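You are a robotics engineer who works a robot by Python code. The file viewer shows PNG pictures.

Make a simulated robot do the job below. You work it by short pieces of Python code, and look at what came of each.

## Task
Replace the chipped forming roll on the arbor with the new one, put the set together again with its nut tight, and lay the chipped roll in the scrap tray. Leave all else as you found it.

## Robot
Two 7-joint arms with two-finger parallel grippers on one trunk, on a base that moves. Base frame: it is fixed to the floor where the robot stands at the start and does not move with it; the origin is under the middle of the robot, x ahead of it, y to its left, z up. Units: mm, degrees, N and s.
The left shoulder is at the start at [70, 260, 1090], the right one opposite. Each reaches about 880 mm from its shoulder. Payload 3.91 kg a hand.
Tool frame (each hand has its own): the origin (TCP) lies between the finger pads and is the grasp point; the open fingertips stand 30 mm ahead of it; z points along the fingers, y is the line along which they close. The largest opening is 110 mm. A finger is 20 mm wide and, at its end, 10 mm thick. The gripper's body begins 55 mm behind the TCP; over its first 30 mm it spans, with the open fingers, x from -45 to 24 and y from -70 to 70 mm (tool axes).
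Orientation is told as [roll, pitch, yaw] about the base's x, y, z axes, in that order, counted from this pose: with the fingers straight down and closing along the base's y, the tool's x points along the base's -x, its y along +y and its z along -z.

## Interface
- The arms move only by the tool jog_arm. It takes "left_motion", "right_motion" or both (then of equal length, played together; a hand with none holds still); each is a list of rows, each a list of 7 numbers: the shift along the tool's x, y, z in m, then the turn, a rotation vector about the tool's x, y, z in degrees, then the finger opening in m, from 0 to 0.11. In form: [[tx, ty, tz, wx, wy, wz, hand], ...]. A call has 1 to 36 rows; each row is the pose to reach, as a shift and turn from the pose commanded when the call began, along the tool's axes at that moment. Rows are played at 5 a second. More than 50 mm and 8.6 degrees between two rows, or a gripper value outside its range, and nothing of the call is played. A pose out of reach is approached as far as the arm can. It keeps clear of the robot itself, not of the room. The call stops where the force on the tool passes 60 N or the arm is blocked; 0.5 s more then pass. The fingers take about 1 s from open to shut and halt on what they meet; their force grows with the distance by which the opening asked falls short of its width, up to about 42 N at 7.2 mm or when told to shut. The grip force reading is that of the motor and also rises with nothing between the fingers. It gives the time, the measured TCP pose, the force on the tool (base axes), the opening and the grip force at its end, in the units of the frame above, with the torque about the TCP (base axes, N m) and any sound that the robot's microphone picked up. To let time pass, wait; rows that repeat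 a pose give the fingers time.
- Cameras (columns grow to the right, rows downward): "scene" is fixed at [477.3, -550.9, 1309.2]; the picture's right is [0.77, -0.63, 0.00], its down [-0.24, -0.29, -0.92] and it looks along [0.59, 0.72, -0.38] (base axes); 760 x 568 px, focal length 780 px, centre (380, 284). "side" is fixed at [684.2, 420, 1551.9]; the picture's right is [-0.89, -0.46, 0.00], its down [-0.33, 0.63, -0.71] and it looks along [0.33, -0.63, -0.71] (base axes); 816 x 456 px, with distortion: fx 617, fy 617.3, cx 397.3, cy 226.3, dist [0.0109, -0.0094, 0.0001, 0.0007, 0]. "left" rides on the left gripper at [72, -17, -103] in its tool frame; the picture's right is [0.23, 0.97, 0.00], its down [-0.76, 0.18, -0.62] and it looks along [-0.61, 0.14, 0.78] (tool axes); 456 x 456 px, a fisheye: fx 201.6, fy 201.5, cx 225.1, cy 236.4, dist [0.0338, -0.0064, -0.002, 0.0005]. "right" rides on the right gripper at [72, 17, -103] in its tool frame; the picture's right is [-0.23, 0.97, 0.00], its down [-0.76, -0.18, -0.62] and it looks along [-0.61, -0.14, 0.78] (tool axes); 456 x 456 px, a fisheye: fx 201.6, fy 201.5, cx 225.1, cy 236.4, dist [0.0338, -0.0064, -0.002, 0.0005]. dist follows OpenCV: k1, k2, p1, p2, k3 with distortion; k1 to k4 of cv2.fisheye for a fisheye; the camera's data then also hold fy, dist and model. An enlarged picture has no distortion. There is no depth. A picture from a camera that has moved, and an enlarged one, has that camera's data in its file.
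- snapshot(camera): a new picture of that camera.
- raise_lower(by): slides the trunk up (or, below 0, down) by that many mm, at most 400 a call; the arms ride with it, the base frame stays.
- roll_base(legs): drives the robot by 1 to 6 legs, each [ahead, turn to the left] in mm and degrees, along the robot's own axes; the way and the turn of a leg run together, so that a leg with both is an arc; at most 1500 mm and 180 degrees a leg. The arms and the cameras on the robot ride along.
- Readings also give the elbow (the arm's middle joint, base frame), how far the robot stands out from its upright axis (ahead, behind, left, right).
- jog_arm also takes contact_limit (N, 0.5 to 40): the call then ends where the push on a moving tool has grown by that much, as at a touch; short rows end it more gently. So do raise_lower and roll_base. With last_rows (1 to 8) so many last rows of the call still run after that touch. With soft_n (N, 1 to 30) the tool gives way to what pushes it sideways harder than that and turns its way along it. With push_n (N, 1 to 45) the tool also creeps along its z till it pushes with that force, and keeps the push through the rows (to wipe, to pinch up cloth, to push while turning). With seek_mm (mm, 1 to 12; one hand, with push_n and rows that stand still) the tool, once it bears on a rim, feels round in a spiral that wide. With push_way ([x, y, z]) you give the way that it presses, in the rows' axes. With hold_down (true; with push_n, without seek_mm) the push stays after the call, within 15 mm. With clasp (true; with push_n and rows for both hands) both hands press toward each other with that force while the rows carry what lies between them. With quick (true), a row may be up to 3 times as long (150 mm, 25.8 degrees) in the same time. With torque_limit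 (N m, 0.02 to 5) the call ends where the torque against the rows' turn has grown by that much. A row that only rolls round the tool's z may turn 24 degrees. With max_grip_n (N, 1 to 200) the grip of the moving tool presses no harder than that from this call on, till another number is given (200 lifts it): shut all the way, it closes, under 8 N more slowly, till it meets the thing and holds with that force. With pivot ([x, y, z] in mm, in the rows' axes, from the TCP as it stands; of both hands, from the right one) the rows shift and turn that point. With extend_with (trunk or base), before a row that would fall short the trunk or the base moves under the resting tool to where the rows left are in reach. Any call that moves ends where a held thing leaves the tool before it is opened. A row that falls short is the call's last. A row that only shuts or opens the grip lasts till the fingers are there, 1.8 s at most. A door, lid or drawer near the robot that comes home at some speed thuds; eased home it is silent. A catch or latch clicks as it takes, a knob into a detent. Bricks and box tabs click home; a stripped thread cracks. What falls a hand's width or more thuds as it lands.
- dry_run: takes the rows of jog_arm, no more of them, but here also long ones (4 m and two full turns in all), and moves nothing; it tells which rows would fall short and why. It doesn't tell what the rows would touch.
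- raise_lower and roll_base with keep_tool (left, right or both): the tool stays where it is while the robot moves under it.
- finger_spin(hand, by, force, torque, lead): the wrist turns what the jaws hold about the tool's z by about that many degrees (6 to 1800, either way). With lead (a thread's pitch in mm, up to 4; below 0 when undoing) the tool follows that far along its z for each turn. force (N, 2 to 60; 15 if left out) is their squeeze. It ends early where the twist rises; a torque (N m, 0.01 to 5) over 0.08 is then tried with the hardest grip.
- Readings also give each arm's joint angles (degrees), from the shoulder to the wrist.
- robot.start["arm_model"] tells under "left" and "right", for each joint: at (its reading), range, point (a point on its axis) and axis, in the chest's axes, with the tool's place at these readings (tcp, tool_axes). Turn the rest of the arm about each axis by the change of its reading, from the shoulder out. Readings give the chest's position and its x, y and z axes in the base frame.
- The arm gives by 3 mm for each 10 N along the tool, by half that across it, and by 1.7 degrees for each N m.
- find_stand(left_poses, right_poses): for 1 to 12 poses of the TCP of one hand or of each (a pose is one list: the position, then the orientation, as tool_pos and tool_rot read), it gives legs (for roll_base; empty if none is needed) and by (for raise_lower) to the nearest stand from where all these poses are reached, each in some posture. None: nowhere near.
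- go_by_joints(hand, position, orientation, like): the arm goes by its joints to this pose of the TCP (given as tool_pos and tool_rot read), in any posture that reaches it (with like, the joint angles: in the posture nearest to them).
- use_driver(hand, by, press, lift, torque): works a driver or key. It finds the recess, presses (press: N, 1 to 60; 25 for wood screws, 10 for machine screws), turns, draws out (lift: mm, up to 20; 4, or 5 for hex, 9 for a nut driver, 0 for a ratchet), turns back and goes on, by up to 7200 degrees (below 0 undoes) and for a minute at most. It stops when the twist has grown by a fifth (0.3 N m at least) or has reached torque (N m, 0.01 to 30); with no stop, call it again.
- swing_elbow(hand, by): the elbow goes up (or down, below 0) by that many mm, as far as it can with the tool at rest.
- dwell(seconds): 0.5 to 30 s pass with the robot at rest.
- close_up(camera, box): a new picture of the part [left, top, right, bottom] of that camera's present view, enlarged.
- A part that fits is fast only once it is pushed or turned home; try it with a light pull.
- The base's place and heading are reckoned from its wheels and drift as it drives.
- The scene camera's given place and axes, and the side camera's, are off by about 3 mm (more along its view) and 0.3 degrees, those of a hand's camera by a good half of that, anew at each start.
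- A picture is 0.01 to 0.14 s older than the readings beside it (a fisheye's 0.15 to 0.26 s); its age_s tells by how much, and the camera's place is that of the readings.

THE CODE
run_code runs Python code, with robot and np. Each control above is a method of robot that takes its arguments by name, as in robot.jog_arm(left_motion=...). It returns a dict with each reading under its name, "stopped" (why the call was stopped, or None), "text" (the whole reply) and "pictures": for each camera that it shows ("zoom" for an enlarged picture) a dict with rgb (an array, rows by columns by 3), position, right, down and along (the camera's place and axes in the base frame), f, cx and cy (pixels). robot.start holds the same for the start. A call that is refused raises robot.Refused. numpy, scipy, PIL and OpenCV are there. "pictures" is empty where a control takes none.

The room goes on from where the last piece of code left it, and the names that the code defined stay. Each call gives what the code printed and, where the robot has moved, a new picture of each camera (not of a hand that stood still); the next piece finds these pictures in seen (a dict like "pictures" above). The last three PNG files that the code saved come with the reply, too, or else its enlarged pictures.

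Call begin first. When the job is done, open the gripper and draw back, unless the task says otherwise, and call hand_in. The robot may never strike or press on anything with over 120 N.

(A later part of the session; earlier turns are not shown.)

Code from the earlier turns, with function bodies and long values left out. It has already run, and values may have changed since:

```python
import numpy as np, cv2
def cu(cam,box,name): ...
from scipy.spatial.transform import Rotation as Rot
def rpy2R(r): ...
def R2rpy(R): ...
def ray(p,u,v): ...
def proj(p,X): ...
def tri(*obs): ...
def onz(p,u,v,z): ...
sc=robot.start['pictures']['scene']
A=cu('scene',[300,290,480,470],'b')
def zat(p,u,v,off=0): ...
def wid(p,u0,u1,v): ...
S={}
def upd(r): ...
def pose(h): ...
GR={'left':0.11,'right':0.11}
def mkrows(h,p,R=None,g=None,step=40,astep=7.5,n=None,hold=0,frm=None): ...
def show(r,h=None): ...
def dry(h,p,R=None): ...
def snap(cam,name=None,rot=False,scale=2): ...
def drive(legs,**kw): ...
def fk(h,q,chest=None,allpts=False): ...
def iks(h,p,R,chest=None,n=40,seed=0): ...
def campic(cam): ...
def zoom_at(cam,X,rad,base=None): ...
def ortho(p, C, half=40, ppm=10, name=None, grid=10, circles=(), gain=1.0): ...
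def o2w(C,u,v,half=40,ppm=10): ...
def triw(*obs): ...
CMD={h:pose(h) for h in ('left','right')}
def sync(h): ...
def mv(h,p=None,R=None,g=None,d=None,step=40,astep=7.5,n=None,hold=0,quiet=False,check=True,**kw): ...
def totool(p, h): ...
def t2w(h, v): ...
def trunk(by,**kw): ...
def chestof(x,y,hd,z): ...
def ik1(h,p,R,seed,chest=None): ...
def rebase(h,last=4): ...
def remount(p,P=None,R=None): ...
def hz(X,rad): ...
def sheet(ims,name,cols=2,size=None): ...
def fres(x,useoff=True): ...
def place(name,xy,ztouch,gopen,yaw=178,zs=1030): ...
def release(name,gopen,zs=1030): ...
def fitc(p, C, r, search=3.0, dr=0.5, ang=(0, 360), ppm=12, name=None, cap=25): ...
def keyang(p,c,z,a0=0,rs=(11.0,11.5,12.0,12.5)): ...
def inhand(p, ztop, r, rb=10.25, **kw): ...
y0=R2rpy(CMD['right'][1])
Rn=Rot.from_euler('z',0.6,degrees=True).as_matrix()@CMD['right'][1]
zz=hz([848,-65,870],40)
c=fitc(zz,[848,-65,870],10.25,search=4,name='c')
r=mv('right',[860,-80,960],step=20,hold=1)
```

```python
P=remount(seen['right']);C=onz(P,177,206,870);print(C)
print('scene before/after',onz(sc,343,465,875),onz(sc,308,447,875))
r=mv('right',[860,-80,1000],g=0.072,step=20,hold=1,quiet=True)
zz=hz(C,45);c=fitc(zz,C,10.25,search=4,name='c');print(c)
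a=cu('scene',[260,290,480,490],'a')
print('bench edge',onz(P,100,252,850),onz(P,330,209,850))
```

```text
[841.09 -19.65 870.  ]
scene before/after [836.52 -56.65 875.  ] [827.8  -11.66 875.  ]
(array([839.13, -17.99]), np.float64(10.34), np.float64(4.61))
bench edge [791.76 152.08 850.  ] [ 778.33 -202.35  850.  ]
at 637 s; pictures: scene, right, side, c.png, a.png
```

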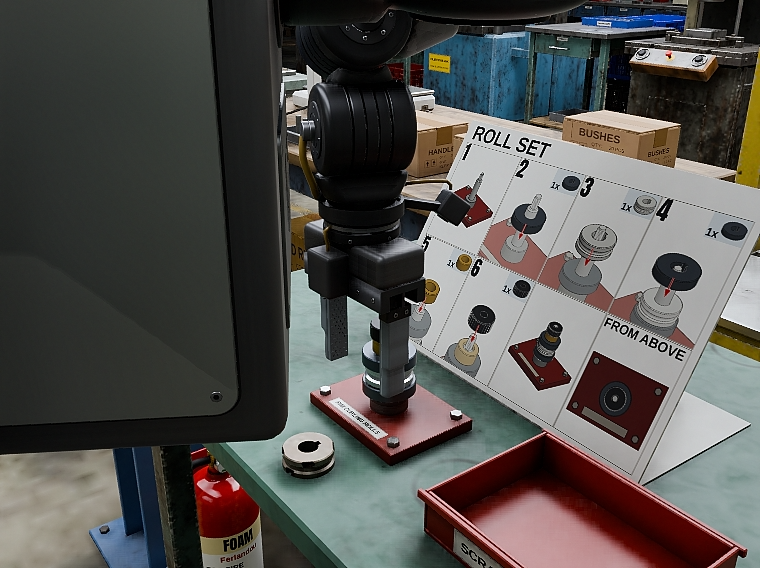

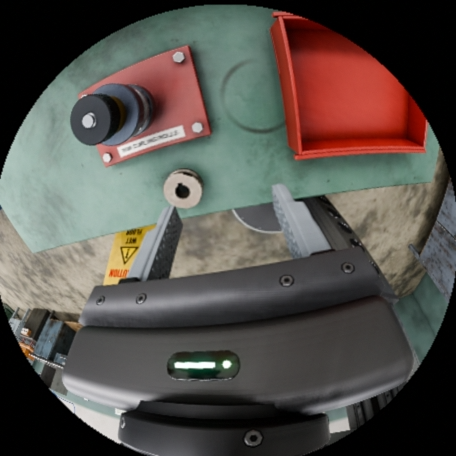

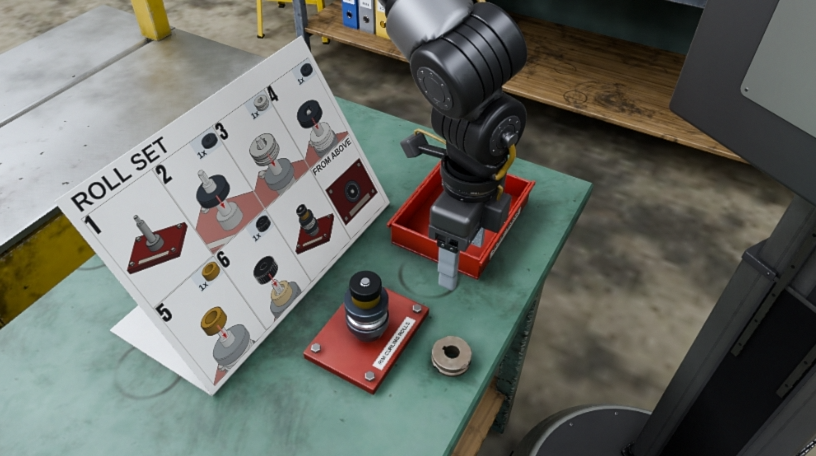

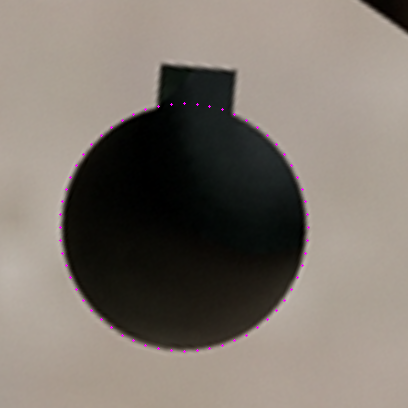

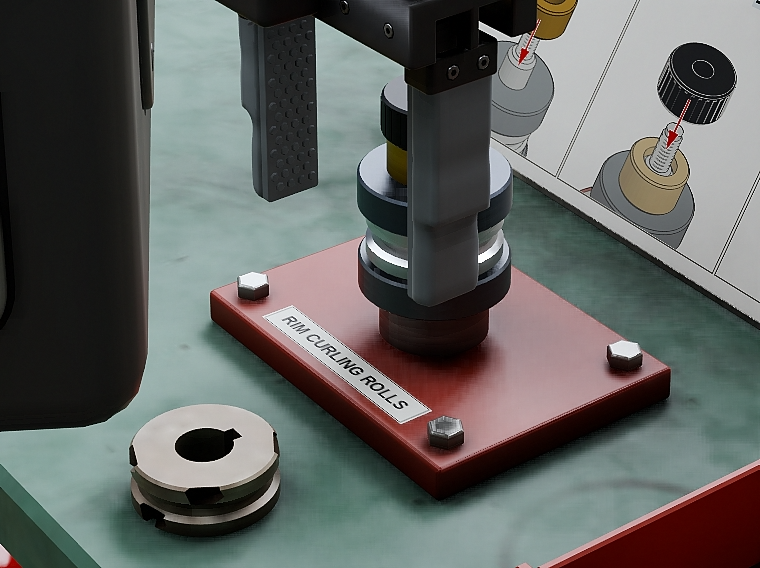

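```python
r=mv('right',[840,-18,1000],[0,0,148],step=20,hold=1,quiet=True)
r=mv('right',[840,-18,915],step=10,hold=3,contact_limit=6)
C=np.array([840,-18,870.]);zz=hz(C,42);c=fitc(zz,C,10.25,search=4,name='c');print(c)
assert c[2]>3
r=mv('right',[*c[0],883],step=3,hold=2,contact_limit=5)
assert not r['stopped']
zz=hz(C,42);print(fitc(zz,C,10.25,search=4))
r=mv('right',g=0.0,hold=3,max_grip_n=30)
assert 48<S['right_gripper_width']<52
r=mv('right',d=[0,0,30],step=8,hold=2)
```

```text
right pos [840.2, -15.8, 915.6] rot [0.1, 0.3, 148.2] F [0.2, 0.1, 0.4] T [-0.01, 0.0, 0.01] w 71.9 gf 0.1 q [81.8, 23.9, -118.5, 116.7, -64.5, -20.4, 88.4]
   cmd [840. -18. 915.] [  0.   0. 148.]
(array([839.01, -19.37]), np.float64(10.26), np.float64(4.6))
right pos [839.6, -18.3, 883.3] rot [0.1, 0.3, 148.3] F [0.3, -0.1, 0.3] T [0.03, -0.01, -0.01] w 71.9 gf 0.0 q [77.9, 23.2, -120.3, 112.1, -61.1, -22.8, 84.2]
   cmd [839.01 -19.37 883.  ] [  0.   0. 148.]
(array([839.08, -19.58]), np.float64(10.27), np.float64(4.54))
right pos [839.9, -18.6, 884.3] rot [0.2, 0.3, 148.2] F [0.0, 0.5, 2.8] T [0.02, 0.06, -0.01] w 50.2 gf 26.9 q [78.0, 23.2, -120.2, 112.2, -61.2, -22.8, 84.3]
   cmd [839.01 -19.37 883.  ] [  0.   0. 148.]
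right pos [841.1, -17.9, 913.7] rot [0.2, 0.3, 148.2] F [-0.2, -0.4, -3.0] T [0.02, 0.02, -0.01] w 50.2 gf 26.4 q [81.3, 23.9, -118.7, 116.5, -64.2, -20.8, 88.1]
   cmd [839.01 -19.37 913.  ] [  0.   0. 148.]
at 648 s; pictures: scene, right, side, c.png
```

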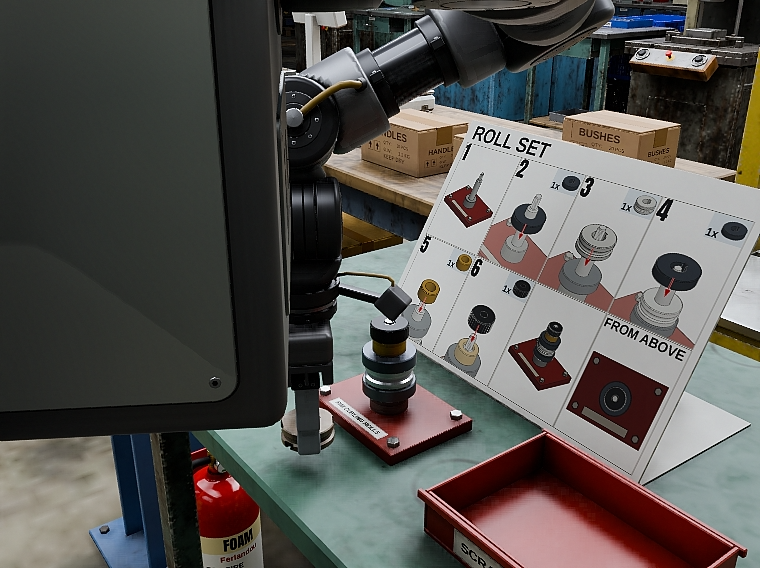

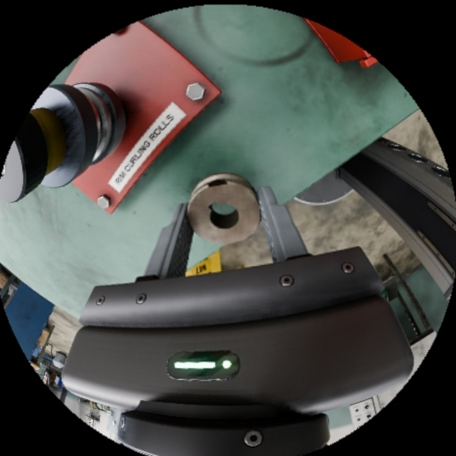

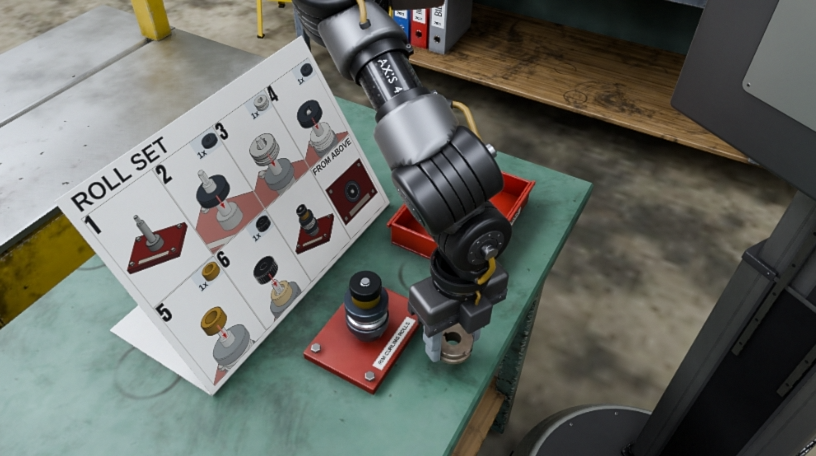

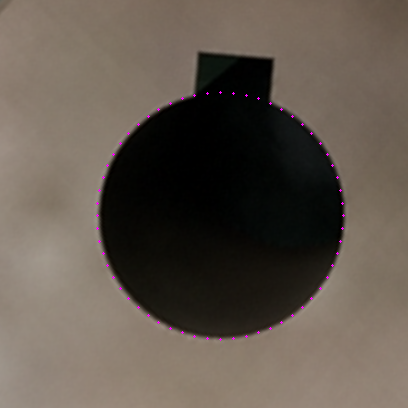

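```python
r=trunk(55)
r=mv('right',[870,-140,965],[0,0,165],step=20,quiet=True)
r=mv('right',[935,-255,960],[0,0,178],step=20,hold=2);print(S['right_elbow'])
P=remount(campic('right'));ortho(P,[935,-255,893],half=140,ppm=3,name='a',grid=20)
```

```text
left pos [581.6, 316.5, 1539.1] rot [0.0, -55.0, 76.0] F [0.2, -0.3, 0.1] T [-0.01, 0.03, -0.03] w 110.1 gf 0.1 q [160.2, 17.6, -120.9, 117.9, -76.2, 4.5, -162.8]
right pos [839.6, -17.9, 968.4] rot [0.2, 0.3, 148.2] F [-0.1, 0.0, -2.7] T [0.01, 0.06, -0.01] w 50.2 gf 26.5 q [82.2, 23.5, -119.4, 117.0, -63.7, -20.4, 88.8]
[475.4, -238.5, 1403.0]
right pos [934.9, -254.2, 961.2] rot [0.2, 0.0, 177.9] F [-0.4, -0.4, -2.8] T [0.0, 0.0, -0.01] w 50.2 gf 26.7 q [72.6, 69.2, -122.4, 134.5, -55.2, -36.7, 23.9]
   cmd [ 935. -255.  960.] [  0.   0. 178.]
[1099.0, -394.8, 1342.1]
at 654 s; pictures: scene, right, left, side, a.png
```

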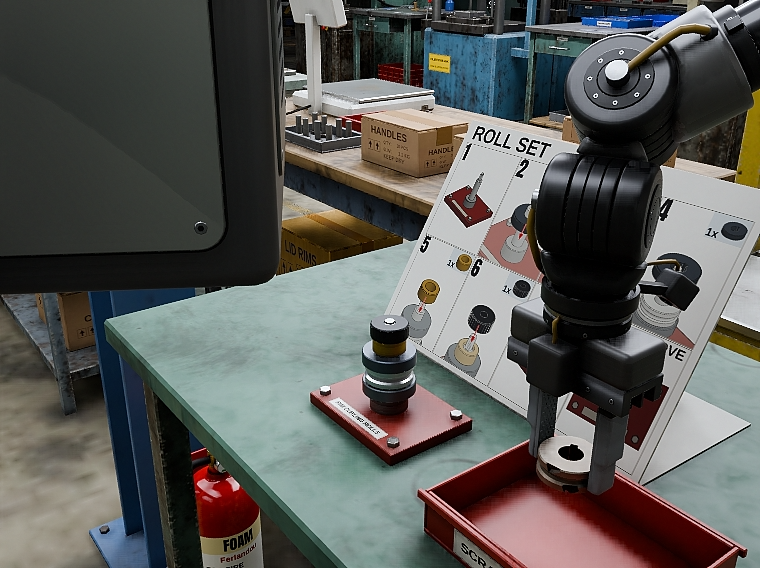

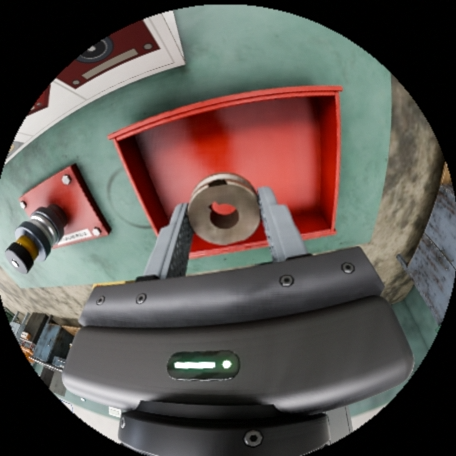

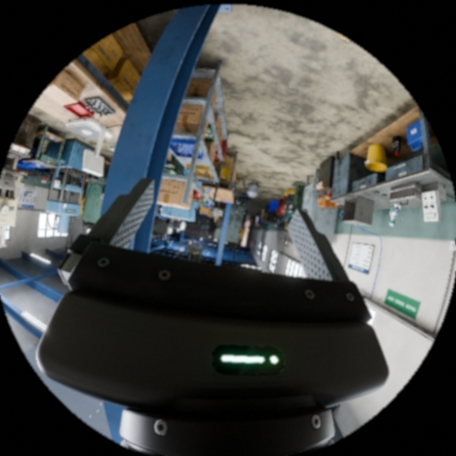

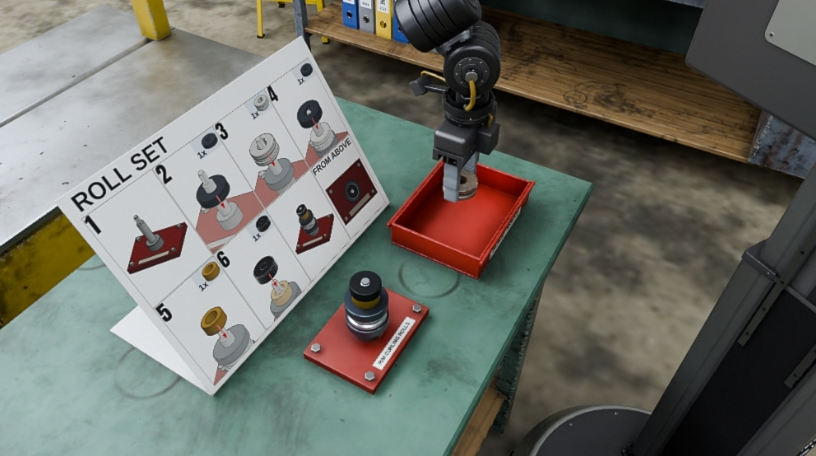

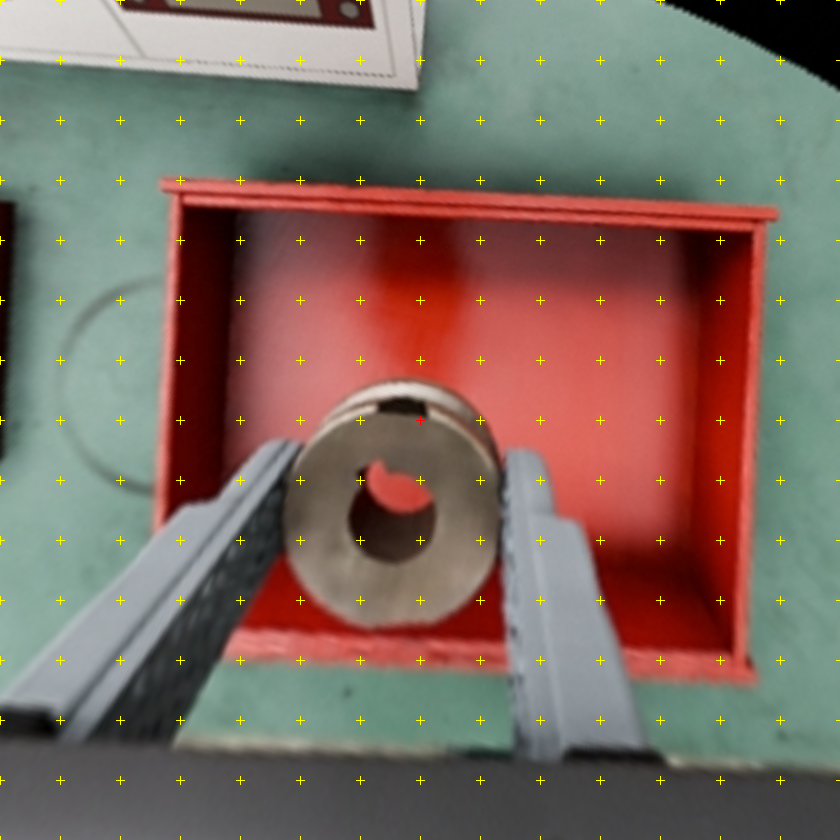

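```python
r=mv('right',[933,-266,900],step=10,hold=2,contact_limit=6)
assert not r['stopped']
r=mv('right',[933,-266,877],step=0.8,contact_limit=4)
assert r['stopped'] and CMD['right'][0][2]<892
r=mv('right',d=[0,0,-0.5],hold=2)
r=mv('right',g=0.075,hold=2)
r=mv('right',[933,-266,980],step=12,hold=2)
```

```text
right pos [933.2, -267.6, 902.2] rot [0.1, 0.0, 177.8] F [-0.8, -0.2, -3.0] T [-0.02, 0.03, 0.01] w 50.2 gf 26.6 q [63.4, 67.2, -124.6, 125.4, -40.4, -39.2, 11.6]
   cmd [ 933. -266.  900.] [  0.   0. 178.]
right pos [934.3, -265.6, 889.6] rot [0.1, 0.0, 177.8] F [-0.1, 0.3, -2.1] T [-0.04, 0.0, -0.04] w 50.2 gf 27.4 q [61.5, 66.0, -124.3, 123.0, -38.3, -39.0, 10.1]
STOPPED stopped in row 18 (right hand): the force on the tool changed by as much as was asked; the commanded pose now lies on the row's line, as far along as the tool got
   cmd [ 933.  -266.   889.6] [  0.   0. 178.]
right pos [933.2, -264.5, 889.5] rot [0.2, 0.1, 177.9] F [0.2, 1.5, 1.0] T [-0.01, -0.05, 0.01] w 50.2 gf 26.8 q [61.4, 65.8, -124.4, 123.1, -38.4, -39.3, 10.4]
   cmd [ 933.  -266.   889.1] [  0.   0. 178.]
right pos [933.9, -264.8, 888.1] rot [0.2, 0.0, 177.9] F [-1.0, 0.1, 0.5] T [0.0, -0.01, 0.01] w 75.3 gf 0.0 q [61.3, 65.8, -124.3, 123.0, -38.3, -39.1, 10.2]
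   cmd [ 933.  -266.   889.1] [  0.   0. 178.]
right pos [932.2, -264.4, 979.7] rot [0.2, 0.1, 177.9] F [-0.9, -0.6, 0.0] T [0.05, 0.0, -0.03] w 75.3 gf 0.0 q [74.6, 71.9, -121.6, 138.6, -59.1, -36.5, 26.3]
   cmd [ 933. -266.  980.] [  0.   0. 178.]
at 665 s; pictures: scene, right, side
```

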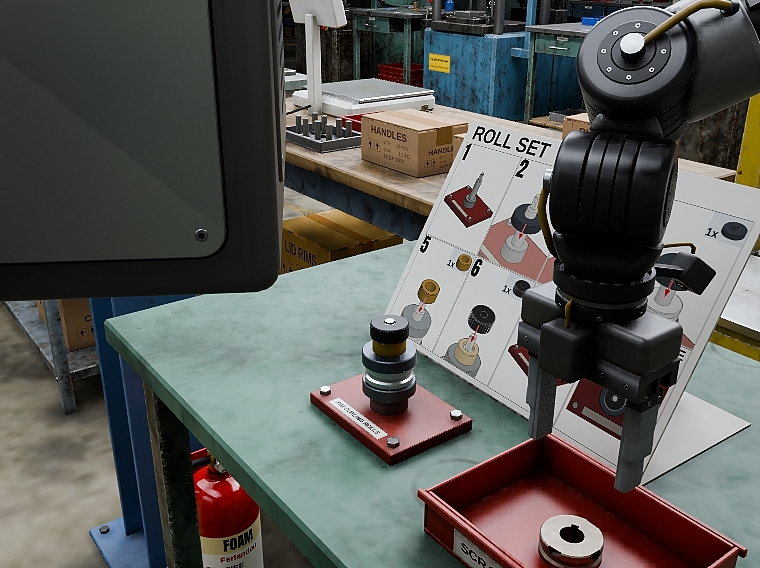

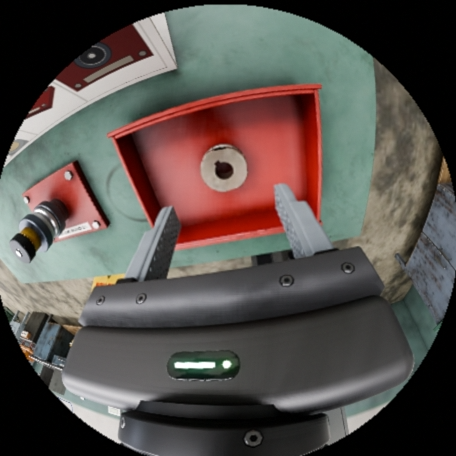

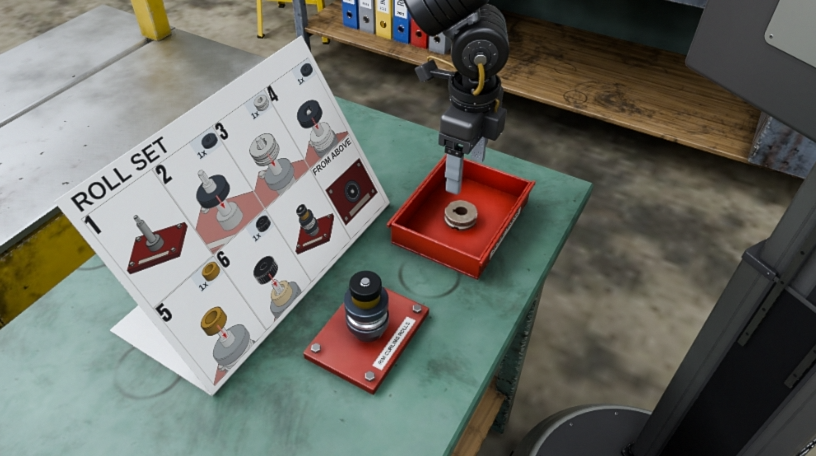

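```python
r=mv('right',[935,-130,1040],step=20,quiet=True)
r=mv('right',[860,60,1130],step=25,g=0.11,hold=1)
r=mv('right',[760,120,1200],step=25,hold=1)
r=upd(robot.dwell(seconds=2))
F=cu('scene',[300,290,480,470],'tmp')
sheet([A['rgb'],F['rgb']],'a')
b=cu('side',[290,140,550,400],'b')
import os;os.remove('tmp.png')
```

```text
right pos [860.0, 61.7, 1129.7] rot [0.2, 0.0, 177.9] F [-0.2, -0.4, -0.3] T [0.0, -0.01, 0.01] w 110.1 gf 0.1 q [102.7, 21.4, -111.1, 114.3, -70.5, 4.3, 59.9]
   cmd [ 860.   60. 1130.] [  0.   0. 178.]
right pos [760.0, 121.0, 1198.9] rot [0.2, 0.1, 177.9] F [0.1, 0.1, 0.6] T [-0.03, 0.0, 0.03] w 110.1 gf 0.1 q [110.7, 5.4, -105.7, 106.4, -71.2, 16.2, 69.3]
   cmd [ 760.  120. 1200.] [  0.   0. 178.]
at 673 s; pictures: scene, right, side, a.png, b.png
```

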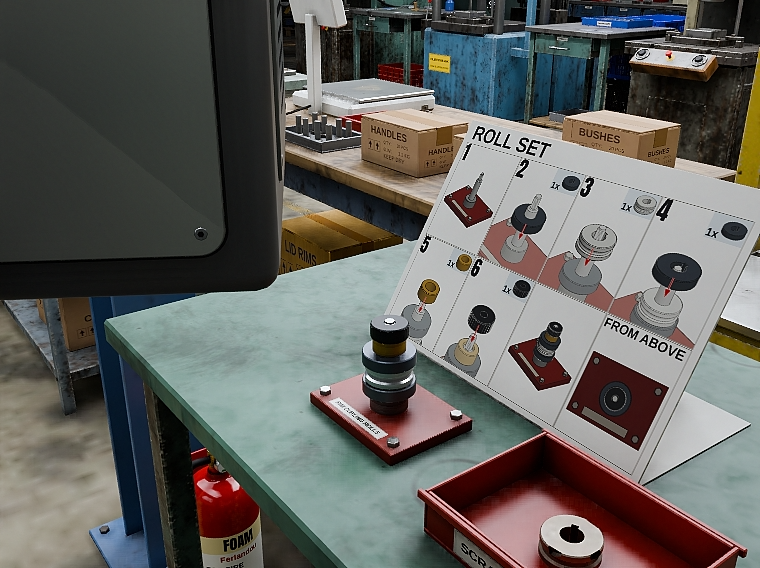

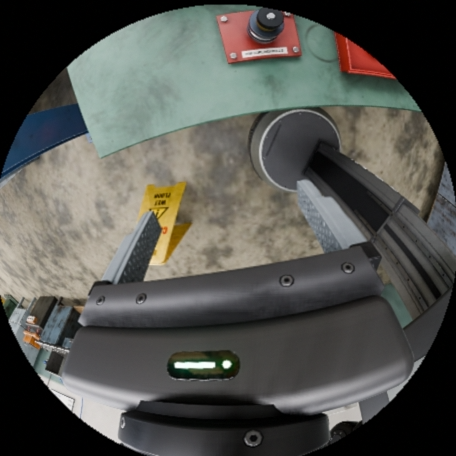

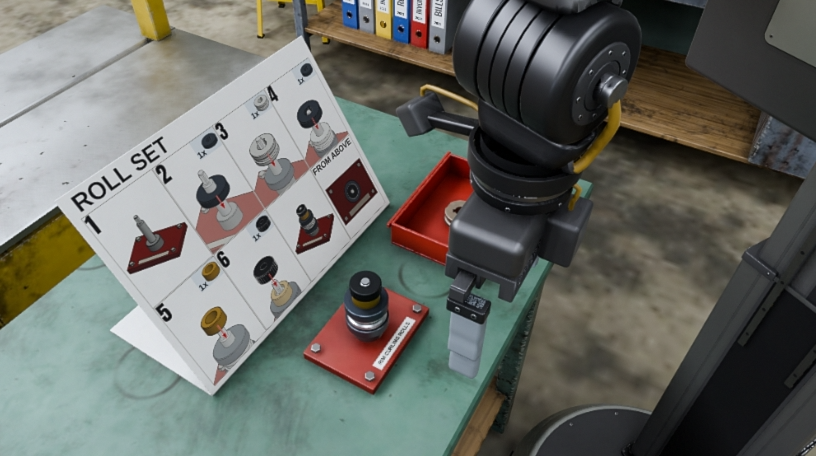

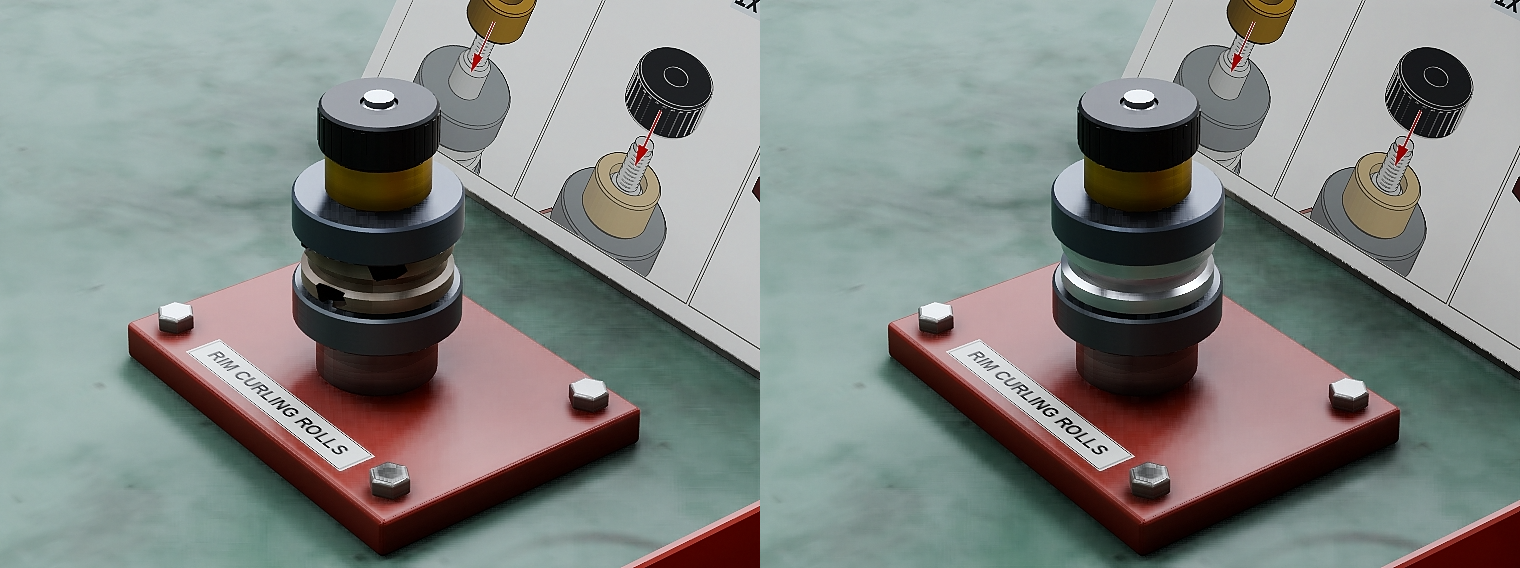

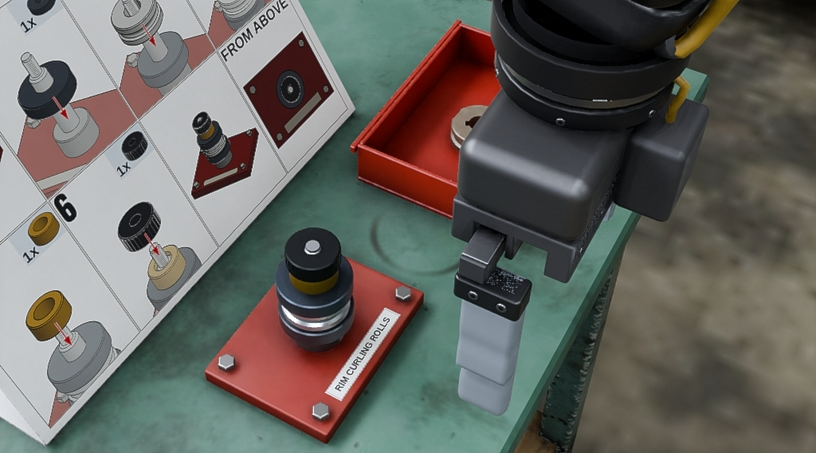

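Request:
hand_in()

```text
Handed in.
```

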